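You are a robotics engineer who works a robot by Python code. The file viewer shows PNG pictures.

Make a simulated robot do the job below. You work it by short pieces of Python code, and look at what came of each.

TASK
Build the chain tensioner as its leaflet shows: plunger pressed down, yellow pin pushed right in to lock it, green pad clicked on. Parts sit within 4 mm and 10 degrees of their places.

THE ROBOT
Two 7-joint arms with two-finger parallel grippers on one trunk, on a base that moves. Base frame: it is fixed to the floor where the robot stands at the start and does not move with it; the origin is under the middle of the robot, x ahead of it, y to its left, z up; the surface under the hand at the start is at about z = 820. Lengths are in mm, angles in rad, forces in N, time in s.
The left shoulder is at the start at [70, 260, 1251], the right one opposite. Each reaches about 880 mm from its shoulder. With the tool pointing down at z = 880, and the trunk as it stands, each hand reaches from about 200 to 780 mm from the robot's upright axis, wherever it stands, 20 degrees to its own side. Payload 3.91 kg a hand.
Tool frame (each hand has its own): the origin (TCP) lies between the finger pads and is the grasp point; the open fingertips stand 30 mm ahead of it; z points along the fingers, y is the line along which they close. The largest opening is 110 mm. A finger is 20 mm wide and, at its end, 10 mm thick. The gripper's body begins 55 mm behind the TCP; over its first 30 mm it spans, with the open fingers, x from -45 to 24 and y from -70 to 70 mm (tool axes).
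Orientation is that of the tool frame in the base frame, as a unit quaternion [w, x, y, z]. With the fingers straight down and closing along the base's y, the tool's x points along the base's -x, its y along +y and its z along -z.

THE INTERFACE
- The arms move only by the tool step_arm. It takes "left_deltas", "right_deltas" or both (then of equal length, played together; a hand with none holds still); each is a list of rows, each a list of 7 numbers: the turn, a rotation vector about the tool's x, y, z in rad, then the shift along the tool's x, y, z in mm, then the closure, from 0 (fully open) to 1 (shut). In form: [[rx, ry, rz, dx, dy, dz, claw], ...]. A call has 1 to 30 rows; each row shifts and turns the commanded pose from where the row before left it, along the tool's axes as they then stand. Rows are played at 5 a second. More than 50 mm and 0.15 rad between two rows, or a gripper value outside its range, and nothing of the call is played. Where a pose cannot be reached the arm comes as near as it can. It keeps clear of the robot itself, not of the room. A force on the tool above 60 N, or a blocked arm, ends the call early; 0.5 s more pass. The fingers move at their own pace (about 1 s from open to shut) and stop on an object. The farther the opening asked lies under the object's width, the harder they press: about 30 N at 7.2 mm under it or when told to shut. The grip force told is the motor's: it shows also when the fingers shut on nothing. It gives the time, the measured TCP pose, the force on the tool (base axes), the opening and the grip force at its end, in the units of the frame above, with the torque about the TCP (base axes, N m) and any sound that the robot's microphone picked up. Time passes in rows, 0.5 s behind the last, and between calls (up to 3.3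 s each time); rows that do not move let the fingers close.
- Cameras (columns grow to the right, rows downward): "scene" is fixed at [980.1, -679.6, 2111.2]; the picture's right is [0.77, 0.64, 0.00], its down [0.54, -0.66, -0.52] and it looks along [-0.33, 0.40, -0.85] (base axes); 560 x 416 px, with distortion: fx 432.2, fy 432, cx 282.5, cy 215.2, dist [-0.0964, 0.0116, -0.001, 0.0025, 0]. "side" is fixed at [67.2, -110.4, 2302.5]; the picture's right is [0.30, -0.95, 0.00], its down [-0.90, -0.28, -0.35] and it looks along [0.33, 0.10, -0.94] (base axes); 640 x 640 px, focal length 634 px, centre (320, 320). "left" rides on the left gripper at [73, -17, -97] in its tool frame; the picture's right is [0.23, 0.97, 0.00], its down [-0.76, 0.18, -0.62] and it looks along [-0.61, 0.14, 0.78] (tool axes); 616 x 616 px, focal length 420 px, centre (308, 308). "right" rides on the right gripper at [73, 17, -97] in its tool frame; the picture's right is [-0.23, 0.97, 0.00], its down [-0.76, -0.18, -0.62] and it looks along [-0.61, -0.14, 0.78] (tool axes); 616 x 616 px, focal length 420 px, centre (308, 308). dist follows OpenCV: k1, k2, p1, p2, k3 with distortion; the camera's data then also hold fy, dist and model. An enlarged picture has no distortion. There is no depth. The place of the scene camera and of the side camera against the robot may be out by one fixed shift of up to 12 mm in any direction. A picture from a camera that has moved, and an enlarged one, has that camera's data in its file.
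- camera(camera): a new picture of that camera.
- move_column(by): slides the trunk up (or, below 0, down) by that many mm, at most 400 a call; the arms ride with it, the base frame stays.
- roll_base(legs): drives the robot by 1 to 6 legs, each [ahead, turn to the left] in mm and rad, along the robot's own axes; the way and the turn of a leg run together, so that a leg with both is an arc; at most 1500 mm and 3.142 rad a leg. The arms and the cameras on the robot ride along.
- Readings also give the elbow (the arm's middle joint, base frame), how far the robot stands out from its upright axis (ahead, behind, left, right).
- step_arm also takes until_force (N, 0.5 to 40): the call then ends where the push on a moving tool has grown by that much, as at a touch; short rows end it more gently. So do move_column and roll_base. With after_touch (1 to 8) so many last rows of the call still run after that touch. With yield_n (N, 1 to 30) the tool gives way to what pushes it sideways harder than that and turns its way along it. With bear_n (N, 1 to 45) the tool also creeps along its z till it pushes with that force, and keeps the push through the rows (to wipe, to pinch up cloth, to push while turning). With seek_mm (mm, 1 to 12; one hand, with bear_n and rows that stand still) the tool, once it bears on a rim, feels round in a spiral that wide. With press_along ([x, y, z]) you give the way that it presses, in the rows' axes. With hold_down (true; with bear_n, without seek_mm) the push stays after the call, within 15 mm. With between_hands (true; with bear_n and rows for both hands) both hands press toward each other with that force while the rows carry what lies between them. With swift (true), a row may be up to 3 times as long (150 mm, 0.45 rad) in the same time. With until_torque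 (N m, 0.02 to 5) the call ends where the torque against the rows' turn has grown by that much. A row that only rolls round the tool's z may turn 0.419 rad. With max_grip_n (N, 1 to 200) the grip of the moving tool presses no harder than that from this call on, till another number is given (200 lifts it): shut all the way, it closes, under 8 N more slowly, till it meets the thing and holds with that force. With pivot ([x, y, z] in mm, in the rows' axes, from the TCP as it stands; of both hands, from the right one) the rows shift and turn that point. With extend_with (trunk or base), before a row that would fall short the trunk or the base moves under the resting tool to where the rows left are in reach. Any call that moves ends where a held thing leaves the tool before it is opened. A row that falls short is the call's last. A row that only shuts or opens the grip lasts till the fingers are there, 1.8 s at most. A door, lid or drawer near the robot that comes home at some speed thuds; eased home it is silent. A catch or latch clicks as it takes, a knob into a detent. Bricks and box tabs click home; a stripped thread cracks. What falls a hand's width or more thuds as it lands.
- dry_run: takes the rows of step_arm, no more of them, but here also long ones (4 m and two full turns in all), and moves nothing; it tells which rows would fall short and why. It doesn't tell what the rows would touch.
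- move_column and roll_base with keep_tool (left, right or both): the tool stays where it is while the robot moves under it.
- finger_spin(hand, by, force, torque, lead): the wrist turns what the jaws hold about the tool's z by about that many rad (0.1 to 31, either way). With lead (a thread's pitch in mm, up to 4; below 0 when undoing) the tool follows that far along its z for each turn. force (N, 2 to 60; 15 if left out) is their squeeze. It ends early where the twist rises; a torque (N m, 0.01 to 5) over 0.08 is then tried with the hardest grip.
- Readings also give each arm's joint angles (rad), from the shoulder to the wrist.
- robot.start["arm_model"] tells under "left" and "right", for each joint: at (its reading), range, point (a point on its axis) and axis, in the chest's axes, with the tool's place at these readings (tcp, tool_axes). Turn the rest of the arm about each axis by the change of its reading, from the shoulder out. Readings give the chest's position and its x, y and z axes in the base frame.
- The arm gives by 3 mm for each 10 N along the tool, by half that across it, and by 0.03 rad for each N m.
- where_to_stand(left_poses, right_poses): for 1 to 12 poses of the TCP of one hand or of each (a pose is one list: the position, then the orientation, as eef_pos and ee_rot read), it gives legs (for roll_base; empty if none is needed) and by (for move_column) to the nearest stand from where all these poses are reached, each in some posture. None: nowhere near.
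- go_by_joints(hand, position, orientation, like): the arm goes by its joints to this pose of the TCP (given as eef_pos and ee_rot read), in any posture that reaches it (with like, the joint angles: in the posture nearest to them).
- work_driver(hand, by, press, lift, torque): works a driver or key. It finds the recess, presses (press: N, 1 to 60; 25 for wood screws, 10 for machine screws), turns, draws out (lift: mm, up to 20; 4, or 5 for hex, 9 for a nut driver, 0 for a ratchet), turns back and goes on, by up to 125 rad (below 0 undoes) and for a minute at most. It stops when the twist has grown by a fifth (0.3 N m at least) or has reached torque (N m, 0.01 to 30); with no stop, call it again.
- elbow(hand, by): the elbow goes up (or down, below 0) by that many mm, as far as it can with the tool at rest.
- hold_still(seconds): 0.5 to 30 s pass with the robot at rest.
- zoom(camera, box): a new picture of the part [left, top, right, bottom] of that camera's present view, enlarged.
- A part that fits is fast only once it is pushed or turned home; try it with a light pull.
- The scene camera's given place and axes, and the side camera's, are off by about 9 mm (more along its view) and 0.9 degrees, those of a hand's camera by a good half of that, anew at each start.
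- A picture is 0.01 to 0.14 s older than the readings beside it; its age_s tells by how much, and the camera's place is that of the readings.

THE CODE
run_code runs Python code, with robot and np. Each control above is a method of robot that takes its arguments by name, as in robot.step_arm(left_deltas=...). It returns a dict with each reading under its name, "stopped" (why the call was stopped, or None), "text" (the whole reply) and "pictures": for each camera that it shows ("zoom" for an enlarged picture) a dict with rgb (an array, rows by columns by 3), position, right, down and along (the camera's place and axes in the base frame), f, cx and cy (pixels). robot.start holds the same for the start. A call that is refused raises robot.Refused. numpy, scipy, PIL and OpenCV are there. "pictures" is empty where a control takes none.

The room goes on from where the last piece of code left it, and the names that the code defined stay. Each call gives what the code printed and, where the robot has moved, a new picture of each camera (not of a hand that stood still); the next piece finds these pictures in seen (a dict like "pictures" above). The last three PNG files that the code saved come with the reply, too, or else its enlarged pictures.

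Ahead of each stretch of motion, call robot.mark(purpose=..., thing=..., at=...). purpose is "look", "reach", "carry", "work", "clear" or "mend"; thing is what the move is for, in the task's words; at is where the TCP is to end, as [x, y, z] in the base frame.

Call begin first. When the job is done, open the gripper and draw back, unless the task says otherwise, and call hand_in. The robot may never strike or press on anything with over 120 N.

Request:
begin()

```text
The code runs in /workdir/runs/start0.
clock: 0.0
left_eef_pos: [553.4, 184.4, 1162.4]
left_ee_rot: [0.0, 0.0, 1.0, 0.0]
left_ft_force: [-1.1, -0.3, 0.0]
left_torque: [-0.02, 0.02, 0.0]
left_finger_gap: 109.9
left_finger_force: 0.0
left_joint angles: [2.108, 0.353, -1.892, 1.559, -1.459, 0.503, 2.723]
left_elbow: [391.8, 364.8, 1427.8]
right_eef_pos: [534.8, -317.6, 1106.9]
right_ee_rot: [0.0, -0.001, 1.0, 0.0]
right_ft_force: [0.4, -0.5, 0.2]
right_torque: [-0.03, -0.03, 0.04]
right_finger_gap: 109.9
right_finger_force: 0.2
right_joint angles: [2.042, 0.677, -1.939, 1.712, -1.459, 0.351, 2.557]
right_elbow: [355.5, -473.9, 1382.6]
trunk travel left (down, up): [-761.0, 179.0]
robot x, y, heading: [-1.8, -0.1, 0.001]
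stands out: [604.0, 284.0, 439.0, 554.0]
chest position: [-0.4, -0.5, 1250.9]
chest axes: [[1.0, 0.0, -0.0002], [0.0, 1.0, 0.0001], [0.0002, -0.0001, 1.0]]
at 0 s; pictures: scene, right, left, side
```

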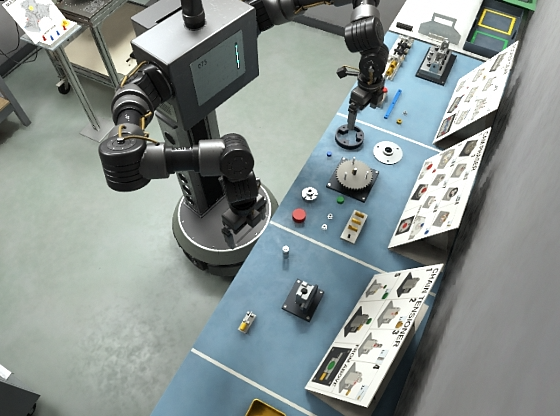

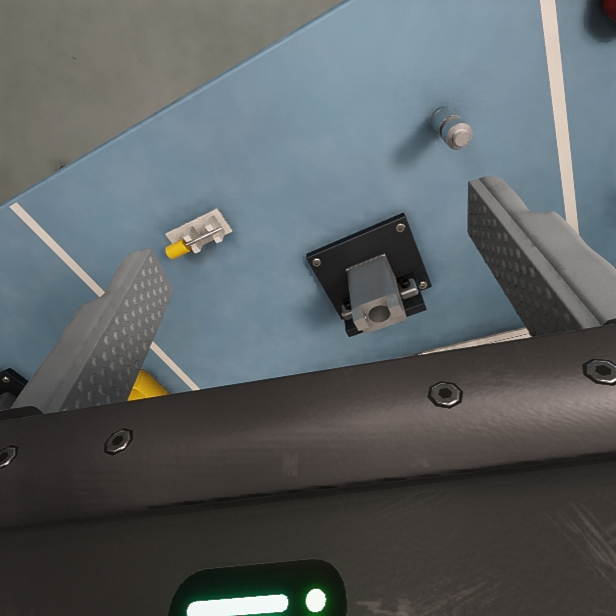

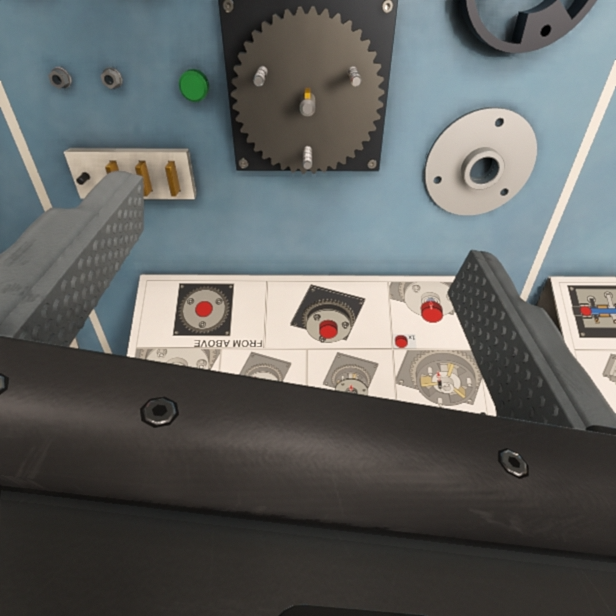

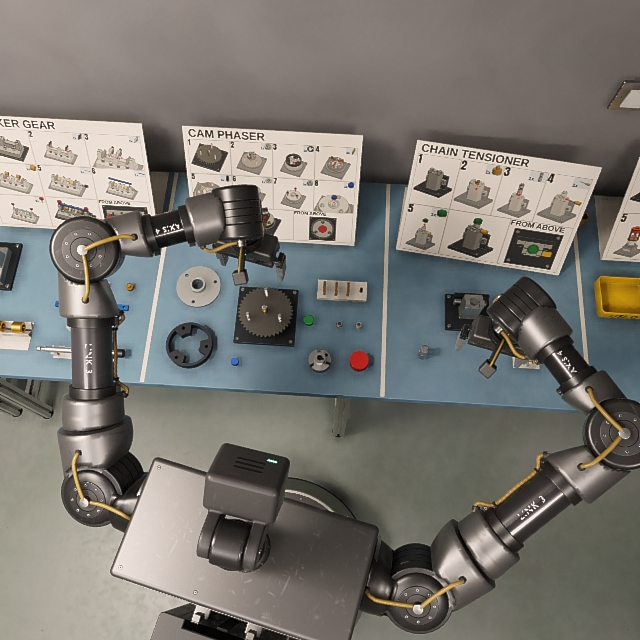

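```python
from PIL import Image
def save(p,name):
    Image.fromarray(p['rgb']).save(name)
r=robot.zoom(camera="side",box=[390,120,610,290]); 
print(r['text']); p=r['pictures']['zoom']; print(p['rgb'].shape); save(p,'a.png')
r=robot.zoom(camera="side",box=[400,150,510,260]); save(r['pictures']['zoom'],'b.png')
r=robot.zoom(camera="side",box=[490,160,605,275]); save(r['pictures']['zoom'],'c.png')
```

```text
2.91 times; it has an f, cx and cy of its own
(640, 640, 3)
at 0 s; pictures: a.png, b.png, c.png
```

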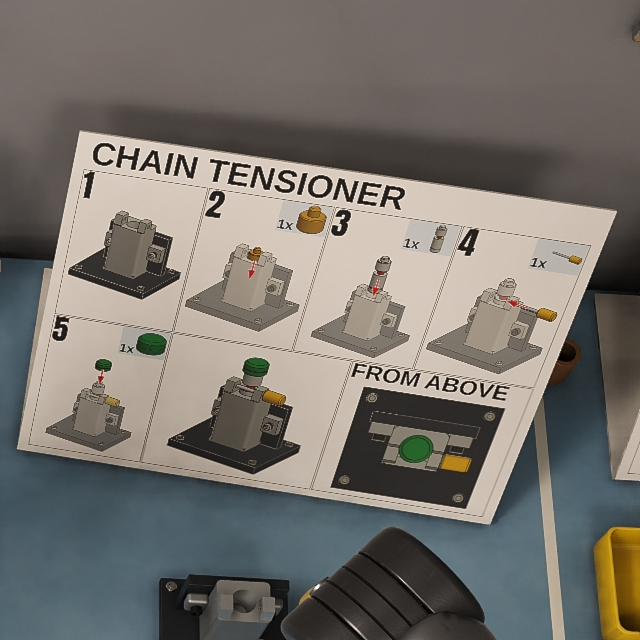

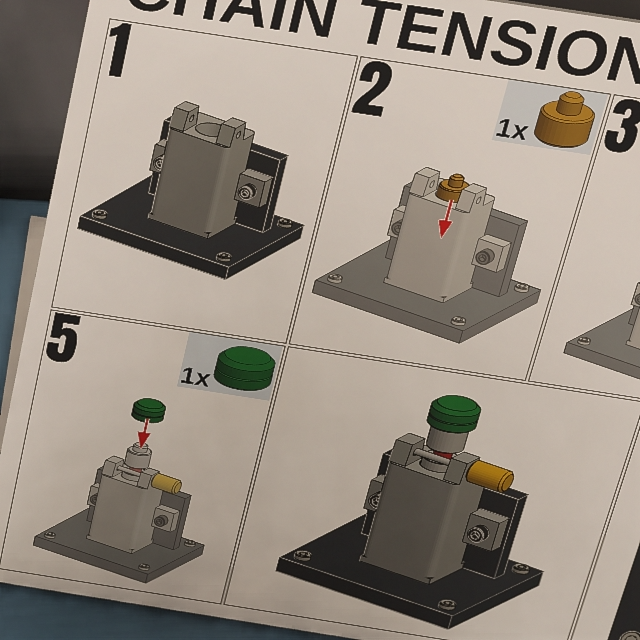

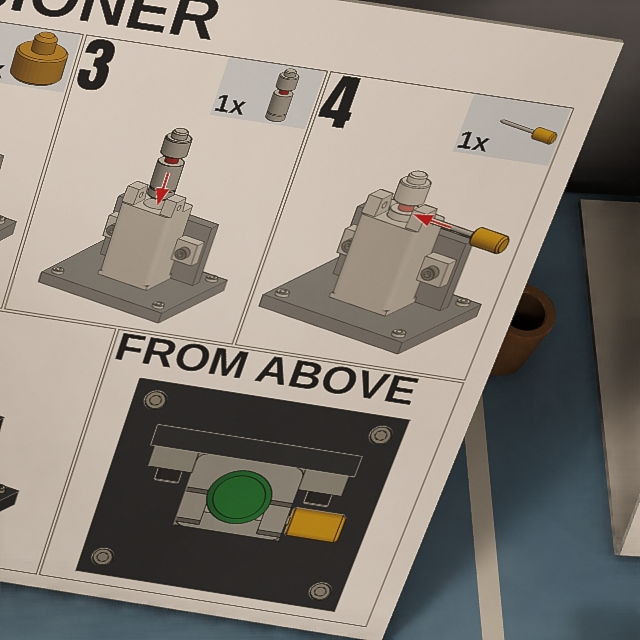

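```python
r=robot.zoom(camera="side",box=[400,270,560,430]); save(r['pictures']['zoom'],'a.png')
r=robot.zoom(camera="side",box=[220,260,390,430]); save(r['pictures']['zoom'],'b.png')
r=robot.zoom(camera="side",box=[0,220,190,410]); save(r['pictures']['zoom'],'c.png')
```

```text
at 0 s; pictures: a.png, b.png, c.png
```

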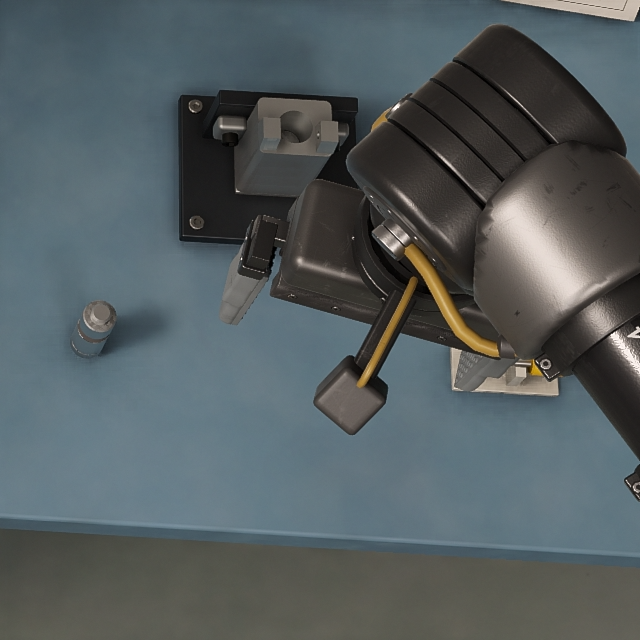

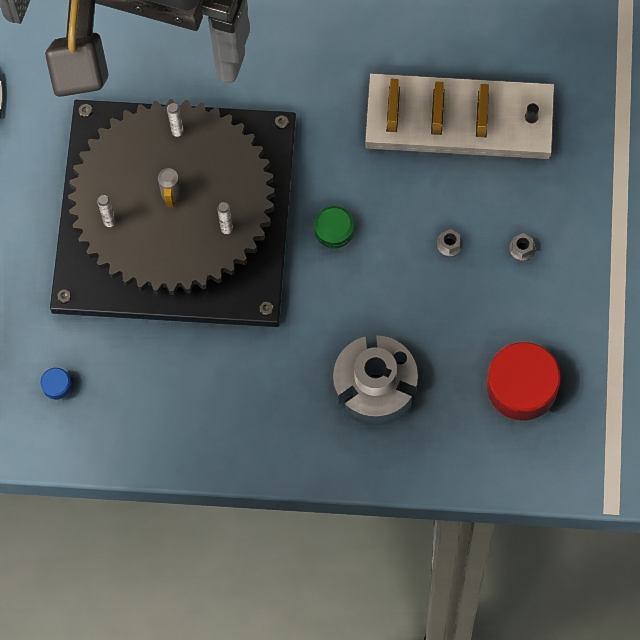

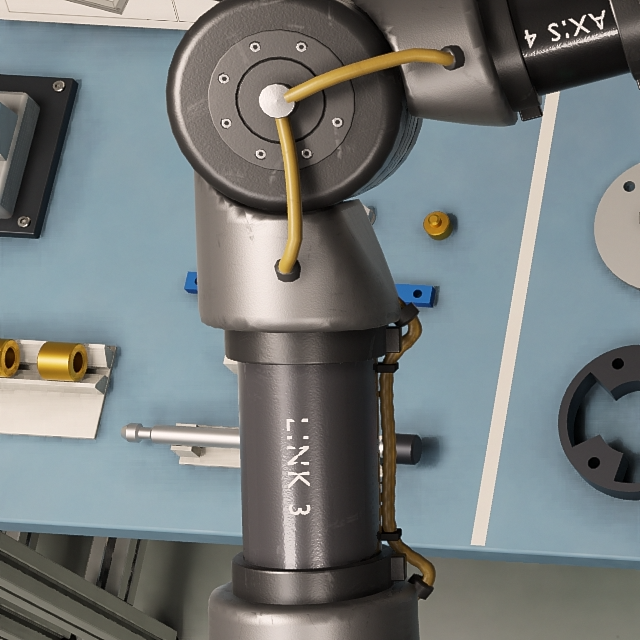

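```python
r=robot.zoom(camera="right",box=[295,200,445,350]); save(r['pictures']['zoom'],'a.png')
r=robot.zoom(camera="right",box=[150,185,250,285]); save(r['pictures']['zoom'],'b.png')
r=robot.zoom(camera="right",box=[400,80,500,180]); save(r['pictures']['zoom'],'c.png')
```

```text
at 0 s; pictures: a.png, b.png, c.png
```

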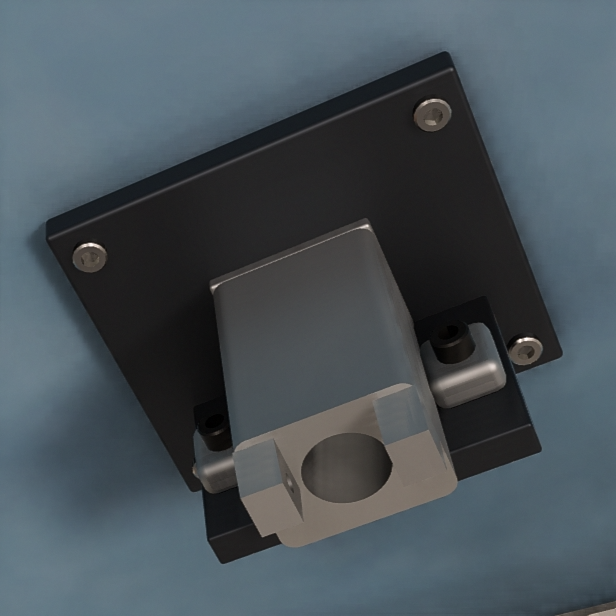

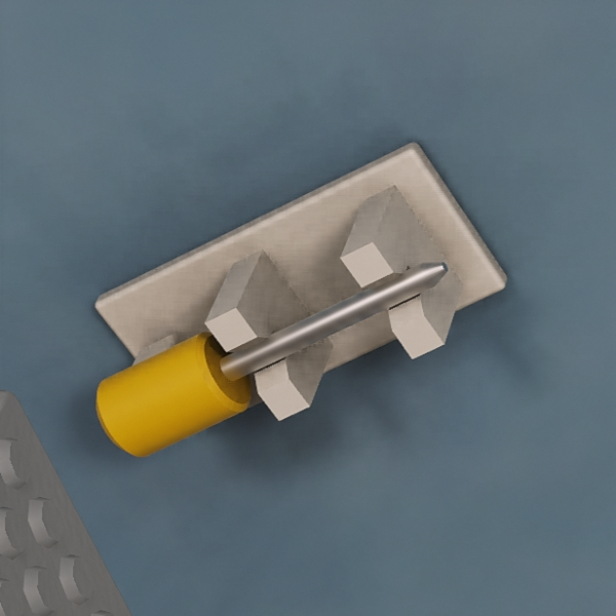

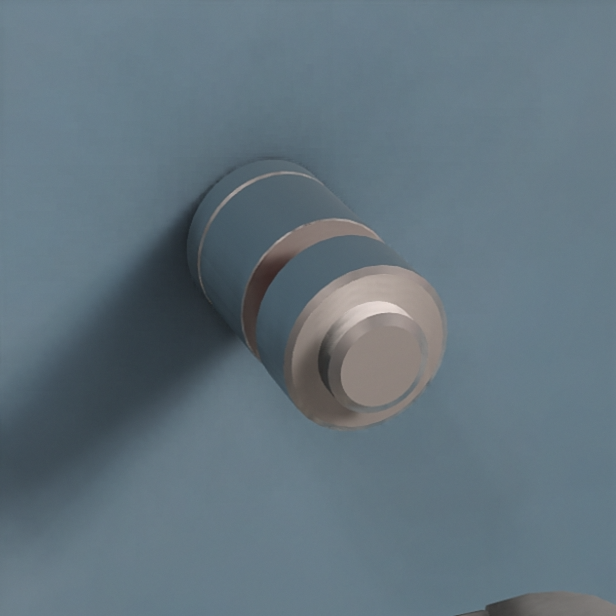

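```python
r=robot.zoom(camera="side",box=[175,115,370,255]); save(r['pictures']['zoom'],'a.png')
r=robot.zoom(camera="side",box=[0,105,160,240]); save(r['pictures']['zoom'],'b.png')
ims=[]
for cam,box in [("side",[110,267,150,307]),("side",[288,300,328,340]),("scene",[385,110,415,140]),("left",[160,50,230,120])]:
    r=robot.zoom(camera=cam,box=box); ims.append(np.array(Image.fromarray(r['pictures']['zoom']['rgb']).resize((500,500))))
Image.fromarray(np.vstack([np.hstack(ims[:2]),np.hstack(ims[2:])])).save('c.png')
print(robot.start.keys()); print(robot.start['arm_model'])
for k,p in robot.start['pictures'].items(): print(k,{a:b for a,b in p.items() if a!='rgb'})
```

```text
dict_keys(['stopped', 'text', 'clock', 'left_eef_pos', 'left_ee_rot', 'left_ft_force', 'left_torque', 'left_finger_gap', 'left_finger_force', 'left_joint angles', 'left_elbow', 'right_eef_pos', 'right_ee_rot', 'right_ft_force', 'right_torque', 'right_finger_gap', 'right_finger_force', 'right_joint angles', 'right_elbow', 'trunk travel left (down, up)', 'robot x, y, heading', 'stands out', 'chest position', 'chest axes', 'pictures', 'arm_model'])
{'left': {'at': [2.10766, 0.35308, -1.89176, 1.55823, -1.45997, 0.50213, 2.72219], 'range': [[-1.15192, 2.96706], [-0.40143, 2.56563], [-2.56563, 2.56563], [0.03491, 2.51327], [-1.46608, 1.46608], [-2.00713, 2.00713], [-3.00197, 3.00197]], 'point': [[69.8, 187.9, 0.1], [69.8, 260.2, 0.1], [161.3, 299.5, 54.6], [388.6, 363.5, 178.5], [518.6, 169.0, 170.9], [552.7, 184.2, 102.9], [552.7, 184.2, 47.9]], 'axis': [[0.0, -1.0, 0.0001], [-0.5116, 0.0001, 0.8592], [-0.8062, -0.3458, -0.48], [0.3917, 0.296, -0.8712], [-0.8006, -0.357, -0.4812], [-0.4074, 0.9133, 0.0002], [0.0002, -0.0001, 1.0]], 'slides': [False, False, False, False, False, False, False], 'tcp': [552.7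, 184.2, -87.1], 'tool_axes': [[-1.0, -0.0002, 0.0002], [-0.0002, 1.0, 0.0001], [-0.0002, 0.0001, -1.0]]}, 'right': {'at': [2.04291, 0.67806, -1.93889, 1.71269, -1.45997, 0.35011, 2.55726], 'range': [[-1.15192, 2.96706], [-0.40143, 2.56563], [-2.56563, 2.56563], [0.03491, 2.51327], [-1.46608, 1.46608], [-2.00713, 2.00713], [-3.00197, 3.00197]], 'point': [[69.8, -187.7, 0.1], [69.8, -260.1, 0.1], [148.5, -331.3, 40.3], [353.4, -474.9, 132.5], [512.3, -303.4, 119.1], [534.5, -318.1, 46.2], [534.5, -318.1, -8.8]], 'axis': [[0.0, -1.0, 0.0001], [0.4549, -0.0001, -0.8905], [0.6936, -0.6272, 0.3544], [-0.2235, 0.2803, 0.9335], [0.7835, -0.5181, 0.3431], [0.5516, 0.8341, 0.0001], [0.0002, 0.0, -1.0]], 'slides': [False, False, False, False, False, False, False], 'tcp': [534.5, -318.1, -143.8], 'tool_axes': [[-1.0, 0.0, -0.0002], [0.0, 1.0, 0.0], [0.0002, 0.0, -1.0]]}}
scene {'position': array([ 980.1, -679.6, 2111.2]), 'right': array([0.7725, 0.635 , 0.    ]), 'down': array([ 0.5408, -0.658 , -0.524 ]), 'along': array([-0.3327,  0.4048, -0.8517]), 'f': 432.2, 'cx': 282.5, 'cy': 215.2, 'fy': 432.0, 'dist': array([-0.0964,  0.0116, -0.001 ,  0.0025,  0.    ]), 'model': 'radial', 'age_s': 0.119}
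right {'position': array([ 463.6, -301.3, 1204.5]), 'right': array([ 2.271e-01,  9.739e-01, -4.000e-04]), 'down': array([ 0.7614, -0.1773,  0.6235]), 'along': array([ 0.6072, -0.1419, -0.7818]), 'f': 420.0, 'cx': 308.0, 'cy': 308.0, 'age_s': 0.102}
left {'position': array([ 479.8,  165.6, 1259.8]), 'right': array([-2.267e-01,  9.740e-01,  8.000e-04]), 'down': array([0.762 , 0.1768, 0.6229]), 'along': array([ 0.6066,  0.1418, -0.7823]), 'f': 420.0, 'cx': 308.0, 'cy': 308.0, 'age_s': 0.094}
side {'position': array([  67.2, -110.4, 2302.5]), 'right': array([ 0.2967, -0.955 ,  0.    ]), 'down': array([-0.8959, -0.2783, -0.3462]), 'along': array([ 0.3306,  0.1027, -0.9382]), 'f': 634.5, 'cx': 320.0, 'cy': 320.0, 'age_s': 0.088}
at 0 s; pictures: a.png, b.png, c.png
```

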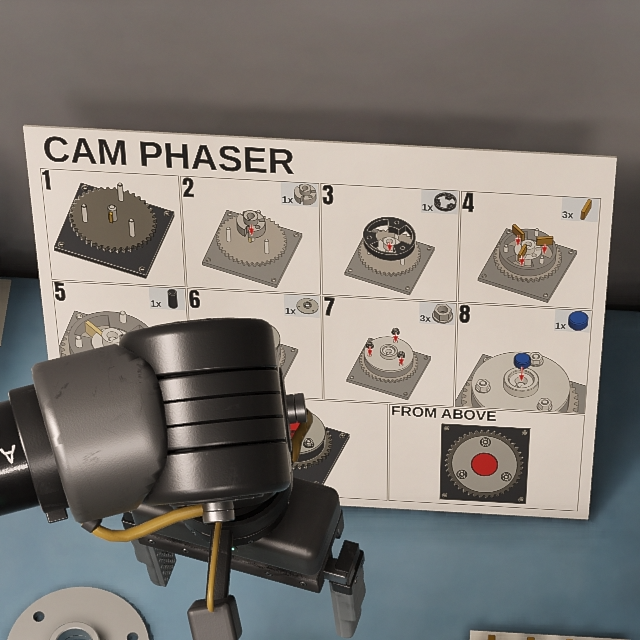

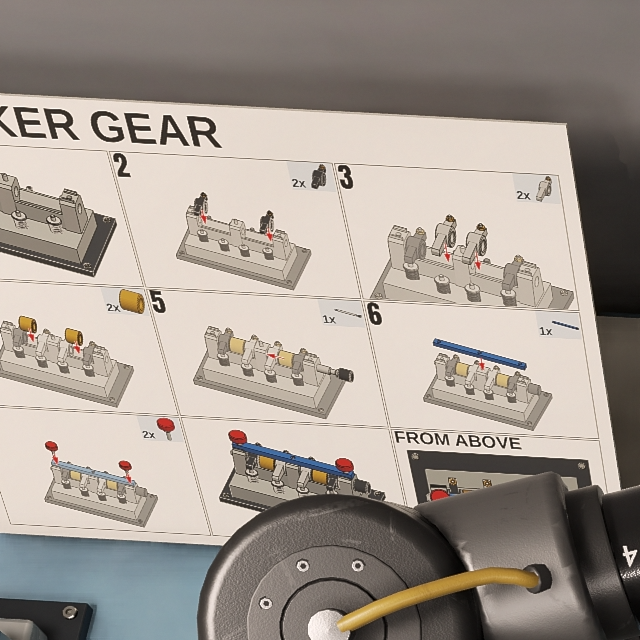

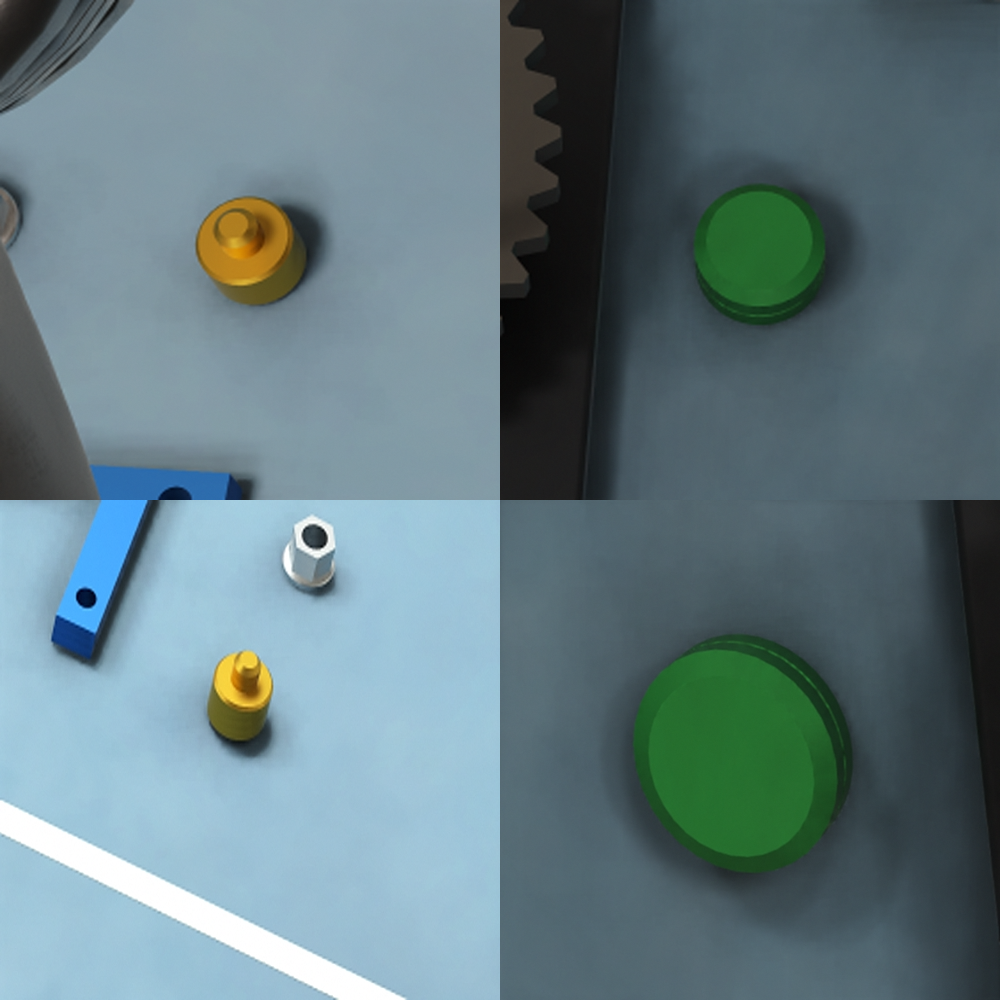

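```python
import cv2, pickle
from scipy.spatial.transform import Rotation as Rot
from PIL import ImageDraw
def ray(p,u,v):
    if p.get('dist') is not None:
        K=np.array([[p['f'],0,p['cx']],[0,p.get('fy',p['f']),p['cy']],[0,0,1]])
        x,y=cv2.undistortPoints(np.array([[[u,v]]],float),K,np.array(p['dist'],float))[0,0]
    else: x,y=(u-p['cx'])/p['f'],(v-p['cy'])/p['f']
    d=np.array(p['right'])*x+np.array(p['down'])*y+np.array(p['along'])
    return np.array(p['position'],float),d/np.linalg.norm(d)
def onz(p,u,v,z):
    o,d=ray(p,u,v); return o+d*(z-o[2])/d[2]
def proj(p,X):
    q=np.array(X,float)-p['position']; z=q@p['along']
    return np.stack([p['cx']+p['f']*(q@p['right'])/z,p['cy']+p['f']*(q@p['down'])/z],-1)
def tri(*obs):
    A=np.zeros((3,3));b=np.zeros(3);rs=[ray(*o) for o in obs]
    for o,d in rs:
        M=np.eye(3)-np.outer(d,d);A+=M;b+=M@o
    X=np.linalg.solve(A,b)
    return X.round(1),[round(float(np.linalg.norm(np.cross(X-o,d))),1) for o,d in rs]
def Z(cam,box,name=None):
    p=robot.zoom(camera=cam,box=[int(round(x)) for x in box])['pictures']['zoom']
    if name: save(p,name)
    return p
np.set_printoptions(suppress=True,precision=3,linewidth=150)
H0={}
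H0['side']=Z('side',[438,282,498,342],'a.png')
H0['scene']=Z('scene',[276,272,330,326],'b.png')
H0['right']=Z('right',[295,200,445,350],'c.png')
for k,p in H0.items(): print(k,p['rgb'].shape,{a:b for a,b in p.items() if a!='rgb'})
```

```text
side (640, 640, 3) {'position': array([  67.2, -110.4, 2302.5]), 'right': array([ 0.297, -0.955,  0.   ]), 'down': array([-0.896, -0.278, -0.346]), 'along': array([ 0.331,  0.103, -0.938]), 'f': 6767.6, 'cx': -1258.7, 'cy': 405.3, 'age_s': 0.088}
scene (414, 560, 3) {'position': array([ 980.1, -679.6, 2111.2]), 'right': array([0.772, 0.635, 0.   ]), 'down': array([ 0.541, -0.658, -0.524]), 'along': array([-0.333,  0.405, -0.852]), 'f': 3265.3, 'cx': 124.1, 'cy': -430.5, 'age_s': 0.119}
right (616, 616, 3) {'position': array([ 463.6, -301.3, 1204.5]), 'right': array([ 0.227,  0.974, -0.   ]), 'down': array([ 0.761, -0.177,  0.624]), 'along': array([ 0.607, -0.142, -0.782]), 'f': 1724.8, 'cx': 53.4, 'cy': 443.5, 'age_s': 0.102}
at 0 s; pictures: a.png, b.png, c.png
```

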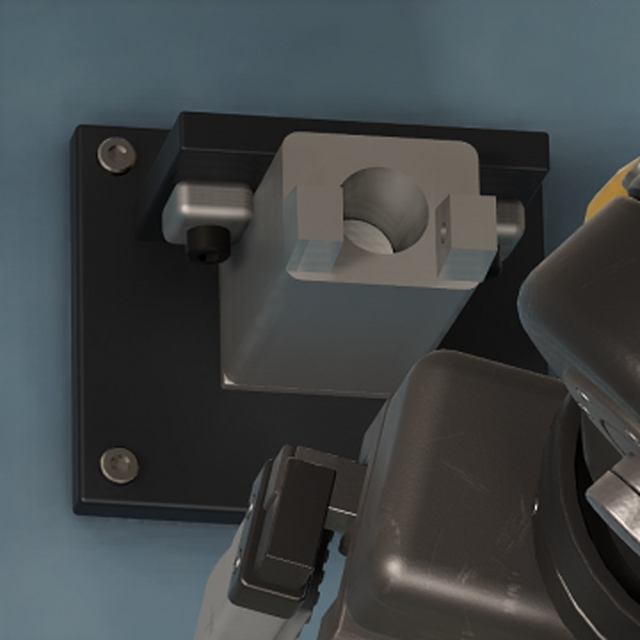

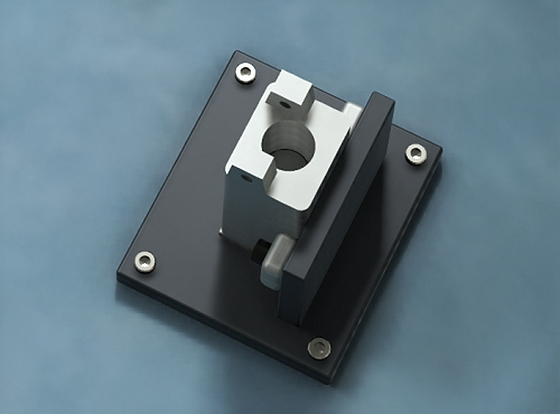

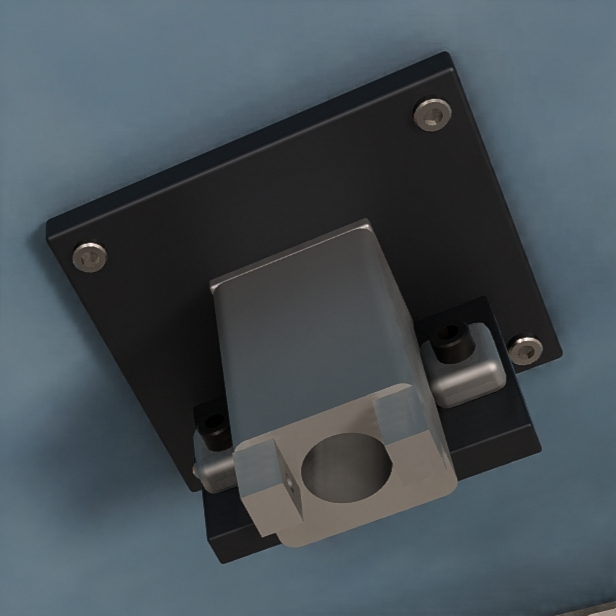

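```python
s,c,r_=H0['side'],H0['scene'],H0['right']
print('NL',tri((s,119,465),(c,245,72),(r_,432,114)), tri((s,119,465),(c,245,72)), tri((c,245,72),(r_,432,114)))
print('NR',tri((c,145,261),(r_,89,257)))
print('FL',tri((s,116,155),(c,416,153),(r_,526,350)))
print('bore',tri((s,385,211),(c,288,146),(r_,347,468)),tri((s,385,211),(c,288,146)),tri((c,288,146),(r_,347,468)))
for z in (828,832):
  print(z)
  print([onz(s,*q,z) for q in [(119,465),(116,155)]])
  print([onz(c,*q,z) for q in [(245,72),(416,153),(145,261),(319,348)]])
  print([onz(r_,*q,z) for q in [(432,114),(526,350),(89,257)]])
P=robot.start['pictures']
print('valve',onz(P['side'],110+250*40/500,267+250*40/500,830),onz(P['scene'],399.5,121.7,830))
print('pad',onz(P['side'],288+260*40/500,300+245*40/500,835),onz(P['left'],160+235*70/500,50+260*70/500,835),onz(P['scene'],340,199,835))
print('plunger',onz(P['side'],400+88/4,270+342/4,820),onz(P['right'],400+272/6.16,80+245/6.16,820))
print('pin',onz(P['right'],150+170/6.16,185+395/6.16,845),onz(P['right'],150+445/6.16,185+268/6.16,845))
print('edge',[onz(P['side'],*q,820) for q in [(141,383),(383,396),(560,407)]])
print('leaflet bottom',[onz(P['side'],*q,820) for q in [(396,249),(559,275)]], tri((P['side'],417,140),(P['scene'],444,264)),tri((P['side'],602,168),(P['scene'],368,407)))
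```

```text
NL (array([ 671.7, -250. ,  839.2]), [10.9, 17.6, 8.4]) (array([ 671.4, -245.6,  839.6]), [14.0, 14.0]) (array([ 676.2, -246.3,  839.4]), [12.6, 12.6])
NR (array([ 694.8, -335.1,  843.1]), [11.3, 11.3])
FL (array([ 748.1, -232.2,  836.1]), [10.7, 17.3, 8.3])
bore (array([ 719.6, -285.9,  905.5]), [10.1, 16.7, 7.3]) (array([ 719.8, -282.2,  906.7]), [13.3, 13.3]) (array([ 724. , -282. ,  904.8]), [11.8, 11.8])
828
[array([ 667.332, -257.915,  828.   ]), array([ 742.795, -239.457,  828.   ])]
[array([ 676.107, -229.472,  828.   ]), array([ 753.41 , -212.678,  828.   ]), array([ 695.874, -320.343,  828.   ]), array([ 772.956, -304.054,  828.   ])]
[array([ 677.379, -257.112,  828.   ]), array([ 753.53 , -239.191,  828.   ]), array([ 698.377, -346.799,  828.   ])]
832
[array([ 665.704, -257.515,  832.   ]), array([ 740.963, -239.106,  832.   ])]
[array([ 677.054, -230.875,  832.   ]), array([ 754.117, -214.134,  832.   ]), array([ 696.76 , -321.463,  832.   ]), array([ 773.601, -305.224,  832.   ])]
[array([ 675.108, -257.582,  832.   ]), array([ 750.45 , -239.851,  832.   ]), array([ 695.883, -346.316,  832.   ])]
valve [528.618 534.719 830.   ] [563.213 575.051 830.   ]
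pad [577.123  76.926 835.   ] [581.752  82.104 835.   ] [596.426 108.835 835.   ]
plunger [ 575.271 -213.189  820.   ] [ 586.625 -209.544  820.   ]
pin [ 641.453 -474.797  845.   ] [ 630.106 -424.048  845.   ]
edge [array([307.953, 414.699, 820.   ]), array([ 449.677, -148.924,  820.   ]), array([ 548.474, -556.636,  820.   ])]
leaflet bottom [array([835.907, -78.339, 820.   ]), array([ 888.08 , -495.426,  820.   ])] (array([ 996.6,  -48.7, 1079.9]), [13.7, 13.7]) (array([1039.8, -467.1, 1082.7]), [9.6, 9.6])
at 0 s; pictures: none, as the robot has not moved
```

```python
def grid(lst,name,n=2,sz=560):
    ims=[np.array(Image.fromarray(p['rgb']).resize((sz,int(sz*p['rgb'].shape[0]/p['rgb'].shape[1])),Image.LANCZOS)) for p in lst]
    ims=[np.pad(i,((0,sz-i.shape[0]),(0,0),(0,0))) for i in ims]
    while len(ims)%n: ims.append(np.zeros_like(ims[0]))
    Image.fromarray(np.vstack([np.hstack(ims[i:i+n]) for i in range(0,len(ims),n)])).save(name)
grid([Z('side',b) for b in ([495,180,540,225],[535,185,585,230],[448,212,494,260],[453,175,498,220])],'a.png')
PL=[Z('scene',[270,238,302,266]),Z('side',[408,336,440,368]),Z('right',[400,80,500,180]),Z('scene',[226,306,268,338])]
grid(PL,'b.png')
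print({k:robot.start[k] for k in ['left_eef_pos','left_ee_rot','left_joint angles','chest position','robot x, y, heading']})
print([m for m in dir(robot) if not m.startswith('_')])
```

```text
{'left_eef_pos': [553.4, 184.4, 1162.4], 'left_ee_rot': [0.0, 0.0, 1.0, 0.0], 'left_joint angles': [2.108, 0.353, -1.892, 1.559, -1.459, 0.503, 2.723], 'chest position': [-0.4, -0.5, 1250.9], 'robot x, y, heading': [-1.8, -0.1, 0.001]}
['Refused', 'start']
at 0 s; pictures: a.png, b.png
```

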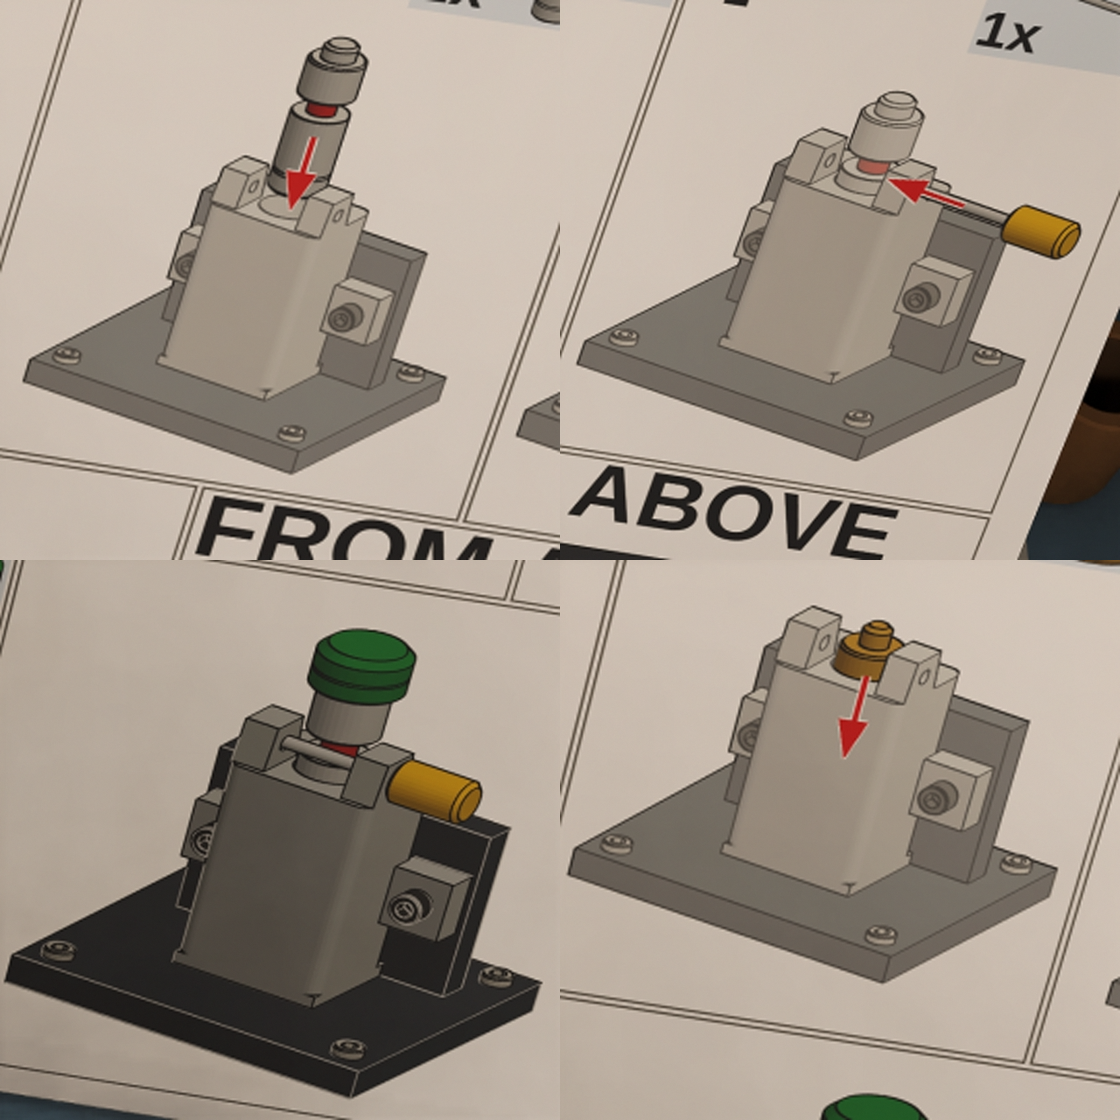

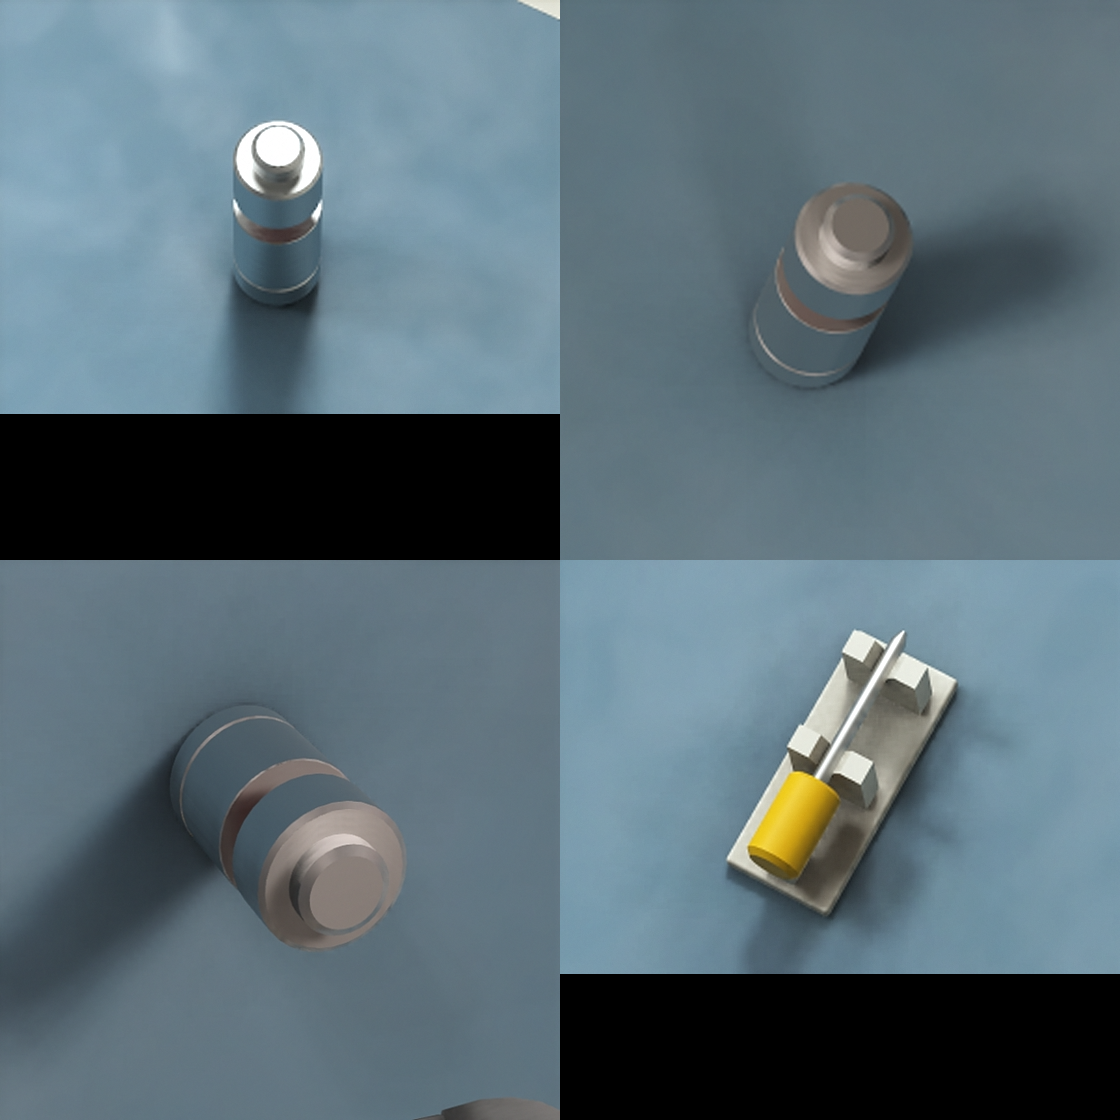

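```python
def up(p,k):
    q=dict(p); h,w=p['rgb'].shape[:2]
    q['rgb']=cv2.resize(p['rgb'],(int(w*k),int(h*k)),interpolation=cv2.INTER_CUBIC)
    q['f']=p['f']*k;q['cx']=p['cx']*k;q['cy']=p['cy']*k
    return q
def bright(p,g=0.7):
    q=dict(p); q['rgb']=(255*(p['rgb']/255.)**g).astype(np.uint8); return q
H1={}
H1['right']=up(Z('right',[345,280,415,350]),1.5); save(bright(H1['right']),'a.png')
H1['scene']=up(Z('scene',[290,278,322,302]),2); save(H1['scene'],'b.png')
H1['side']=up(Z('side',[459,286,489,316]),1.5); save(bright(H1['side']),'c.png')
```

```text
at 0 s; pictures: a.png, b.png, c.png
```

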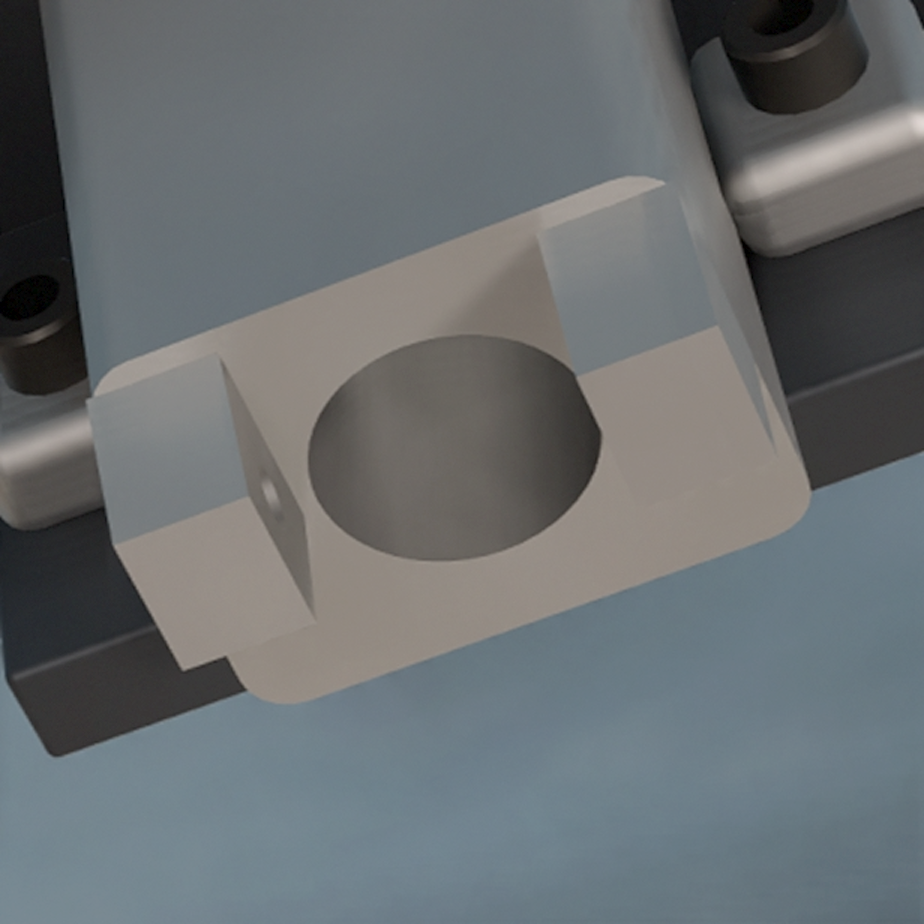

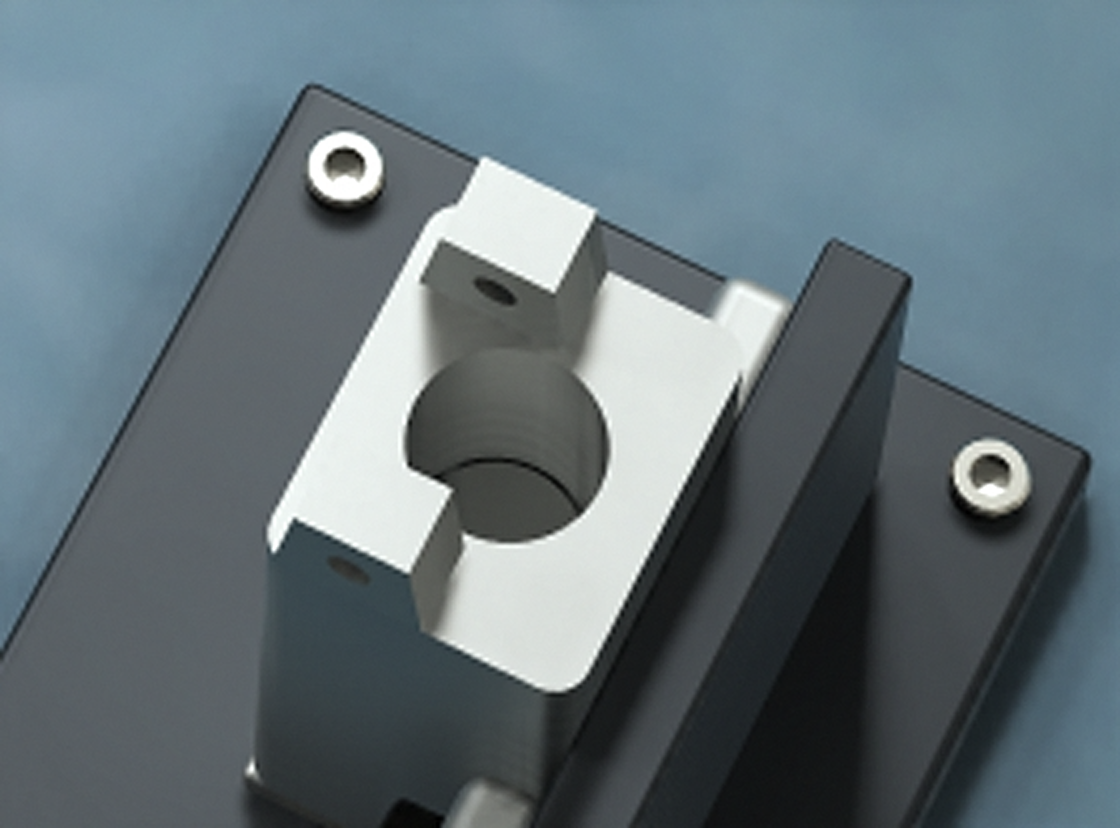

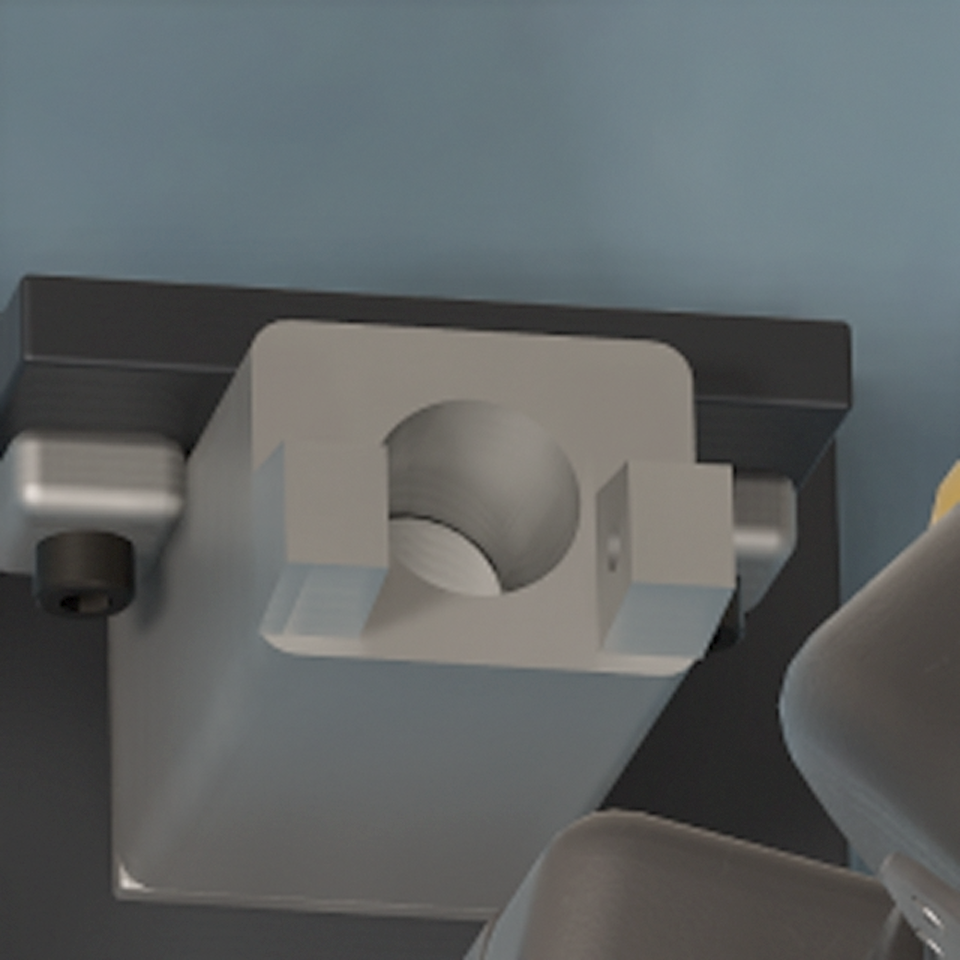

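```python
F0={}
F0['L1']=Z('left',[0,160,190,350]);F0['L2']=Z('left',[430,240,616,426])
F0['R1']=Z('right',[10,235,200,425]);F0['R2']=Z('right',[440,165,616,341])
grid([bright(F0[k]) for k in ['L1','L2']],'a.png',sz=616)
grid([bright(F0[k]) for k in ['R1','R2']],'b.png',sz=616)
CAM={}
def quatR(q): return Rot.from_quat([q[1],q[2],q[3],q[0]]).as_matrix()
for h,sg in (('left',-1),('right',1)):
    p=robot.start['pictures'][h]; R=quatR(robot.start[h+'_ee_rot'])
    Rc=R.T@np.array([p['right'],p['down'],p['along']]).T
    print(h,Rc.T, R.T@(p['position']-robot.start[h+'_eef_pos']))
    CAM[h]=(Rc,np.array([73,17.*sg,-97]))
for k,p in F0.items():
    h='left' if k[0]=='L' else 'right'; Rc,tc=CAM[h]
    q=dict(p,position=tc,right=Rc[:,0],down=Rc[:,1],along=Rc[:,2])
    y=-55 if k[1]=='1' else 55
    print(k,proj(q,[[10,y,30],[-10,y,30],[10,y,0],[-10,y,0]]).round().tolist())
```

```text
left [[ 0.227  0.974 -0.001]
 [-0.762  0.177 -0.623]
 [-0.607  0.142  0.782]] [ 73.6 -18.8 -97.4]
right [[-0.229  0.973  0.   ]
 [-0.761 -0.179 -0.624]
 [-0.607 -0.143  0.782]] [ 71.167  16.442 -97.6  ]
L1 [[469.0, 90.0], [471.0, 267.0], [355.0, 240.0], [369.0, 436.0]]
L2 [[121.0, 52.0], [41.0, 198.0], [220.0, 229.0], [118.0, 384.0]]
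R1 [[454.0, 68.0], [532.0, 210.0], [357.0, 240.0], [457.0, 392.0]]
R2 [[111.0, 77.0], [109.0, 268.0], [234.0, 239.0], [220.0, 450.0]]
at 0 s; pictures: a.png, b.png
```

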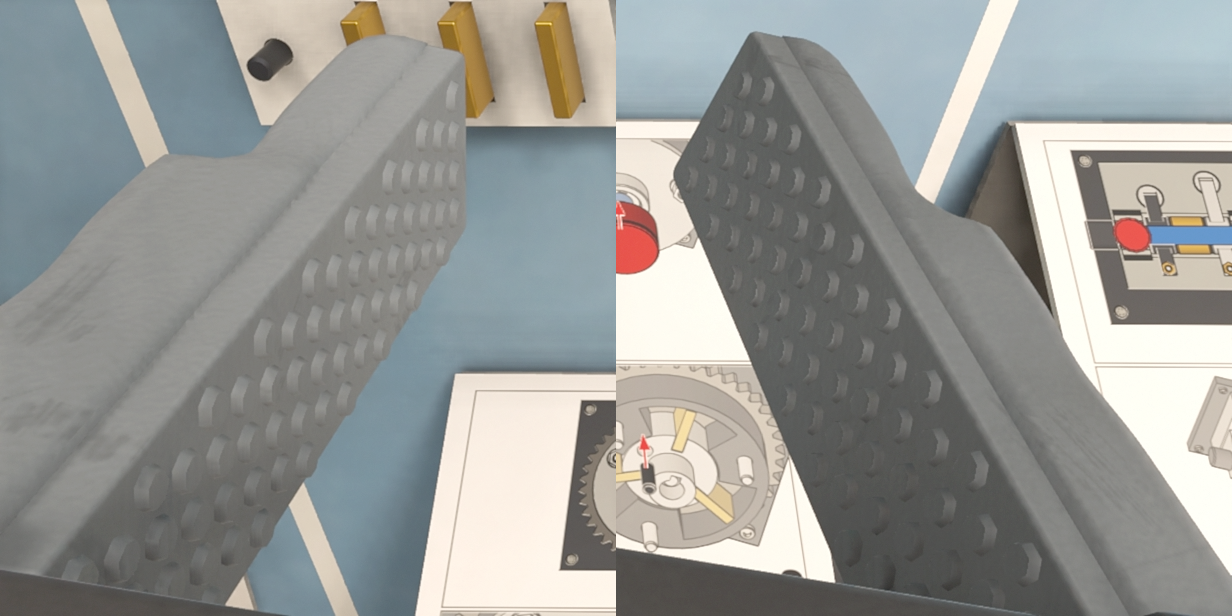

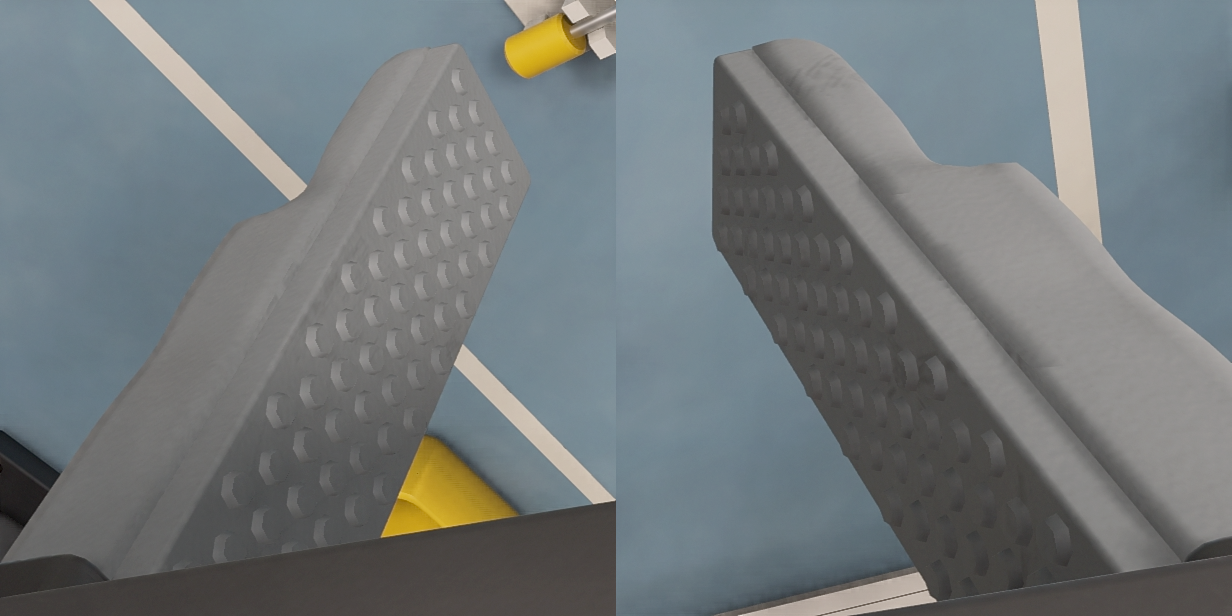

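```python
C0={}
C0['side']=up(Z('side',[225,275,325,375]),1.5); save(C0['side'],'a.png')
C0['scene']=up(Z('scene',[315,135,415,209]),2); save(C0['scene'],'b.png')
C0['left']=up(Z('left',[170,0,410,240]),1.5); save(C0['left'],'c.png')
```

```text
at 0 s; pictures: a.png, b.png, c.png
```

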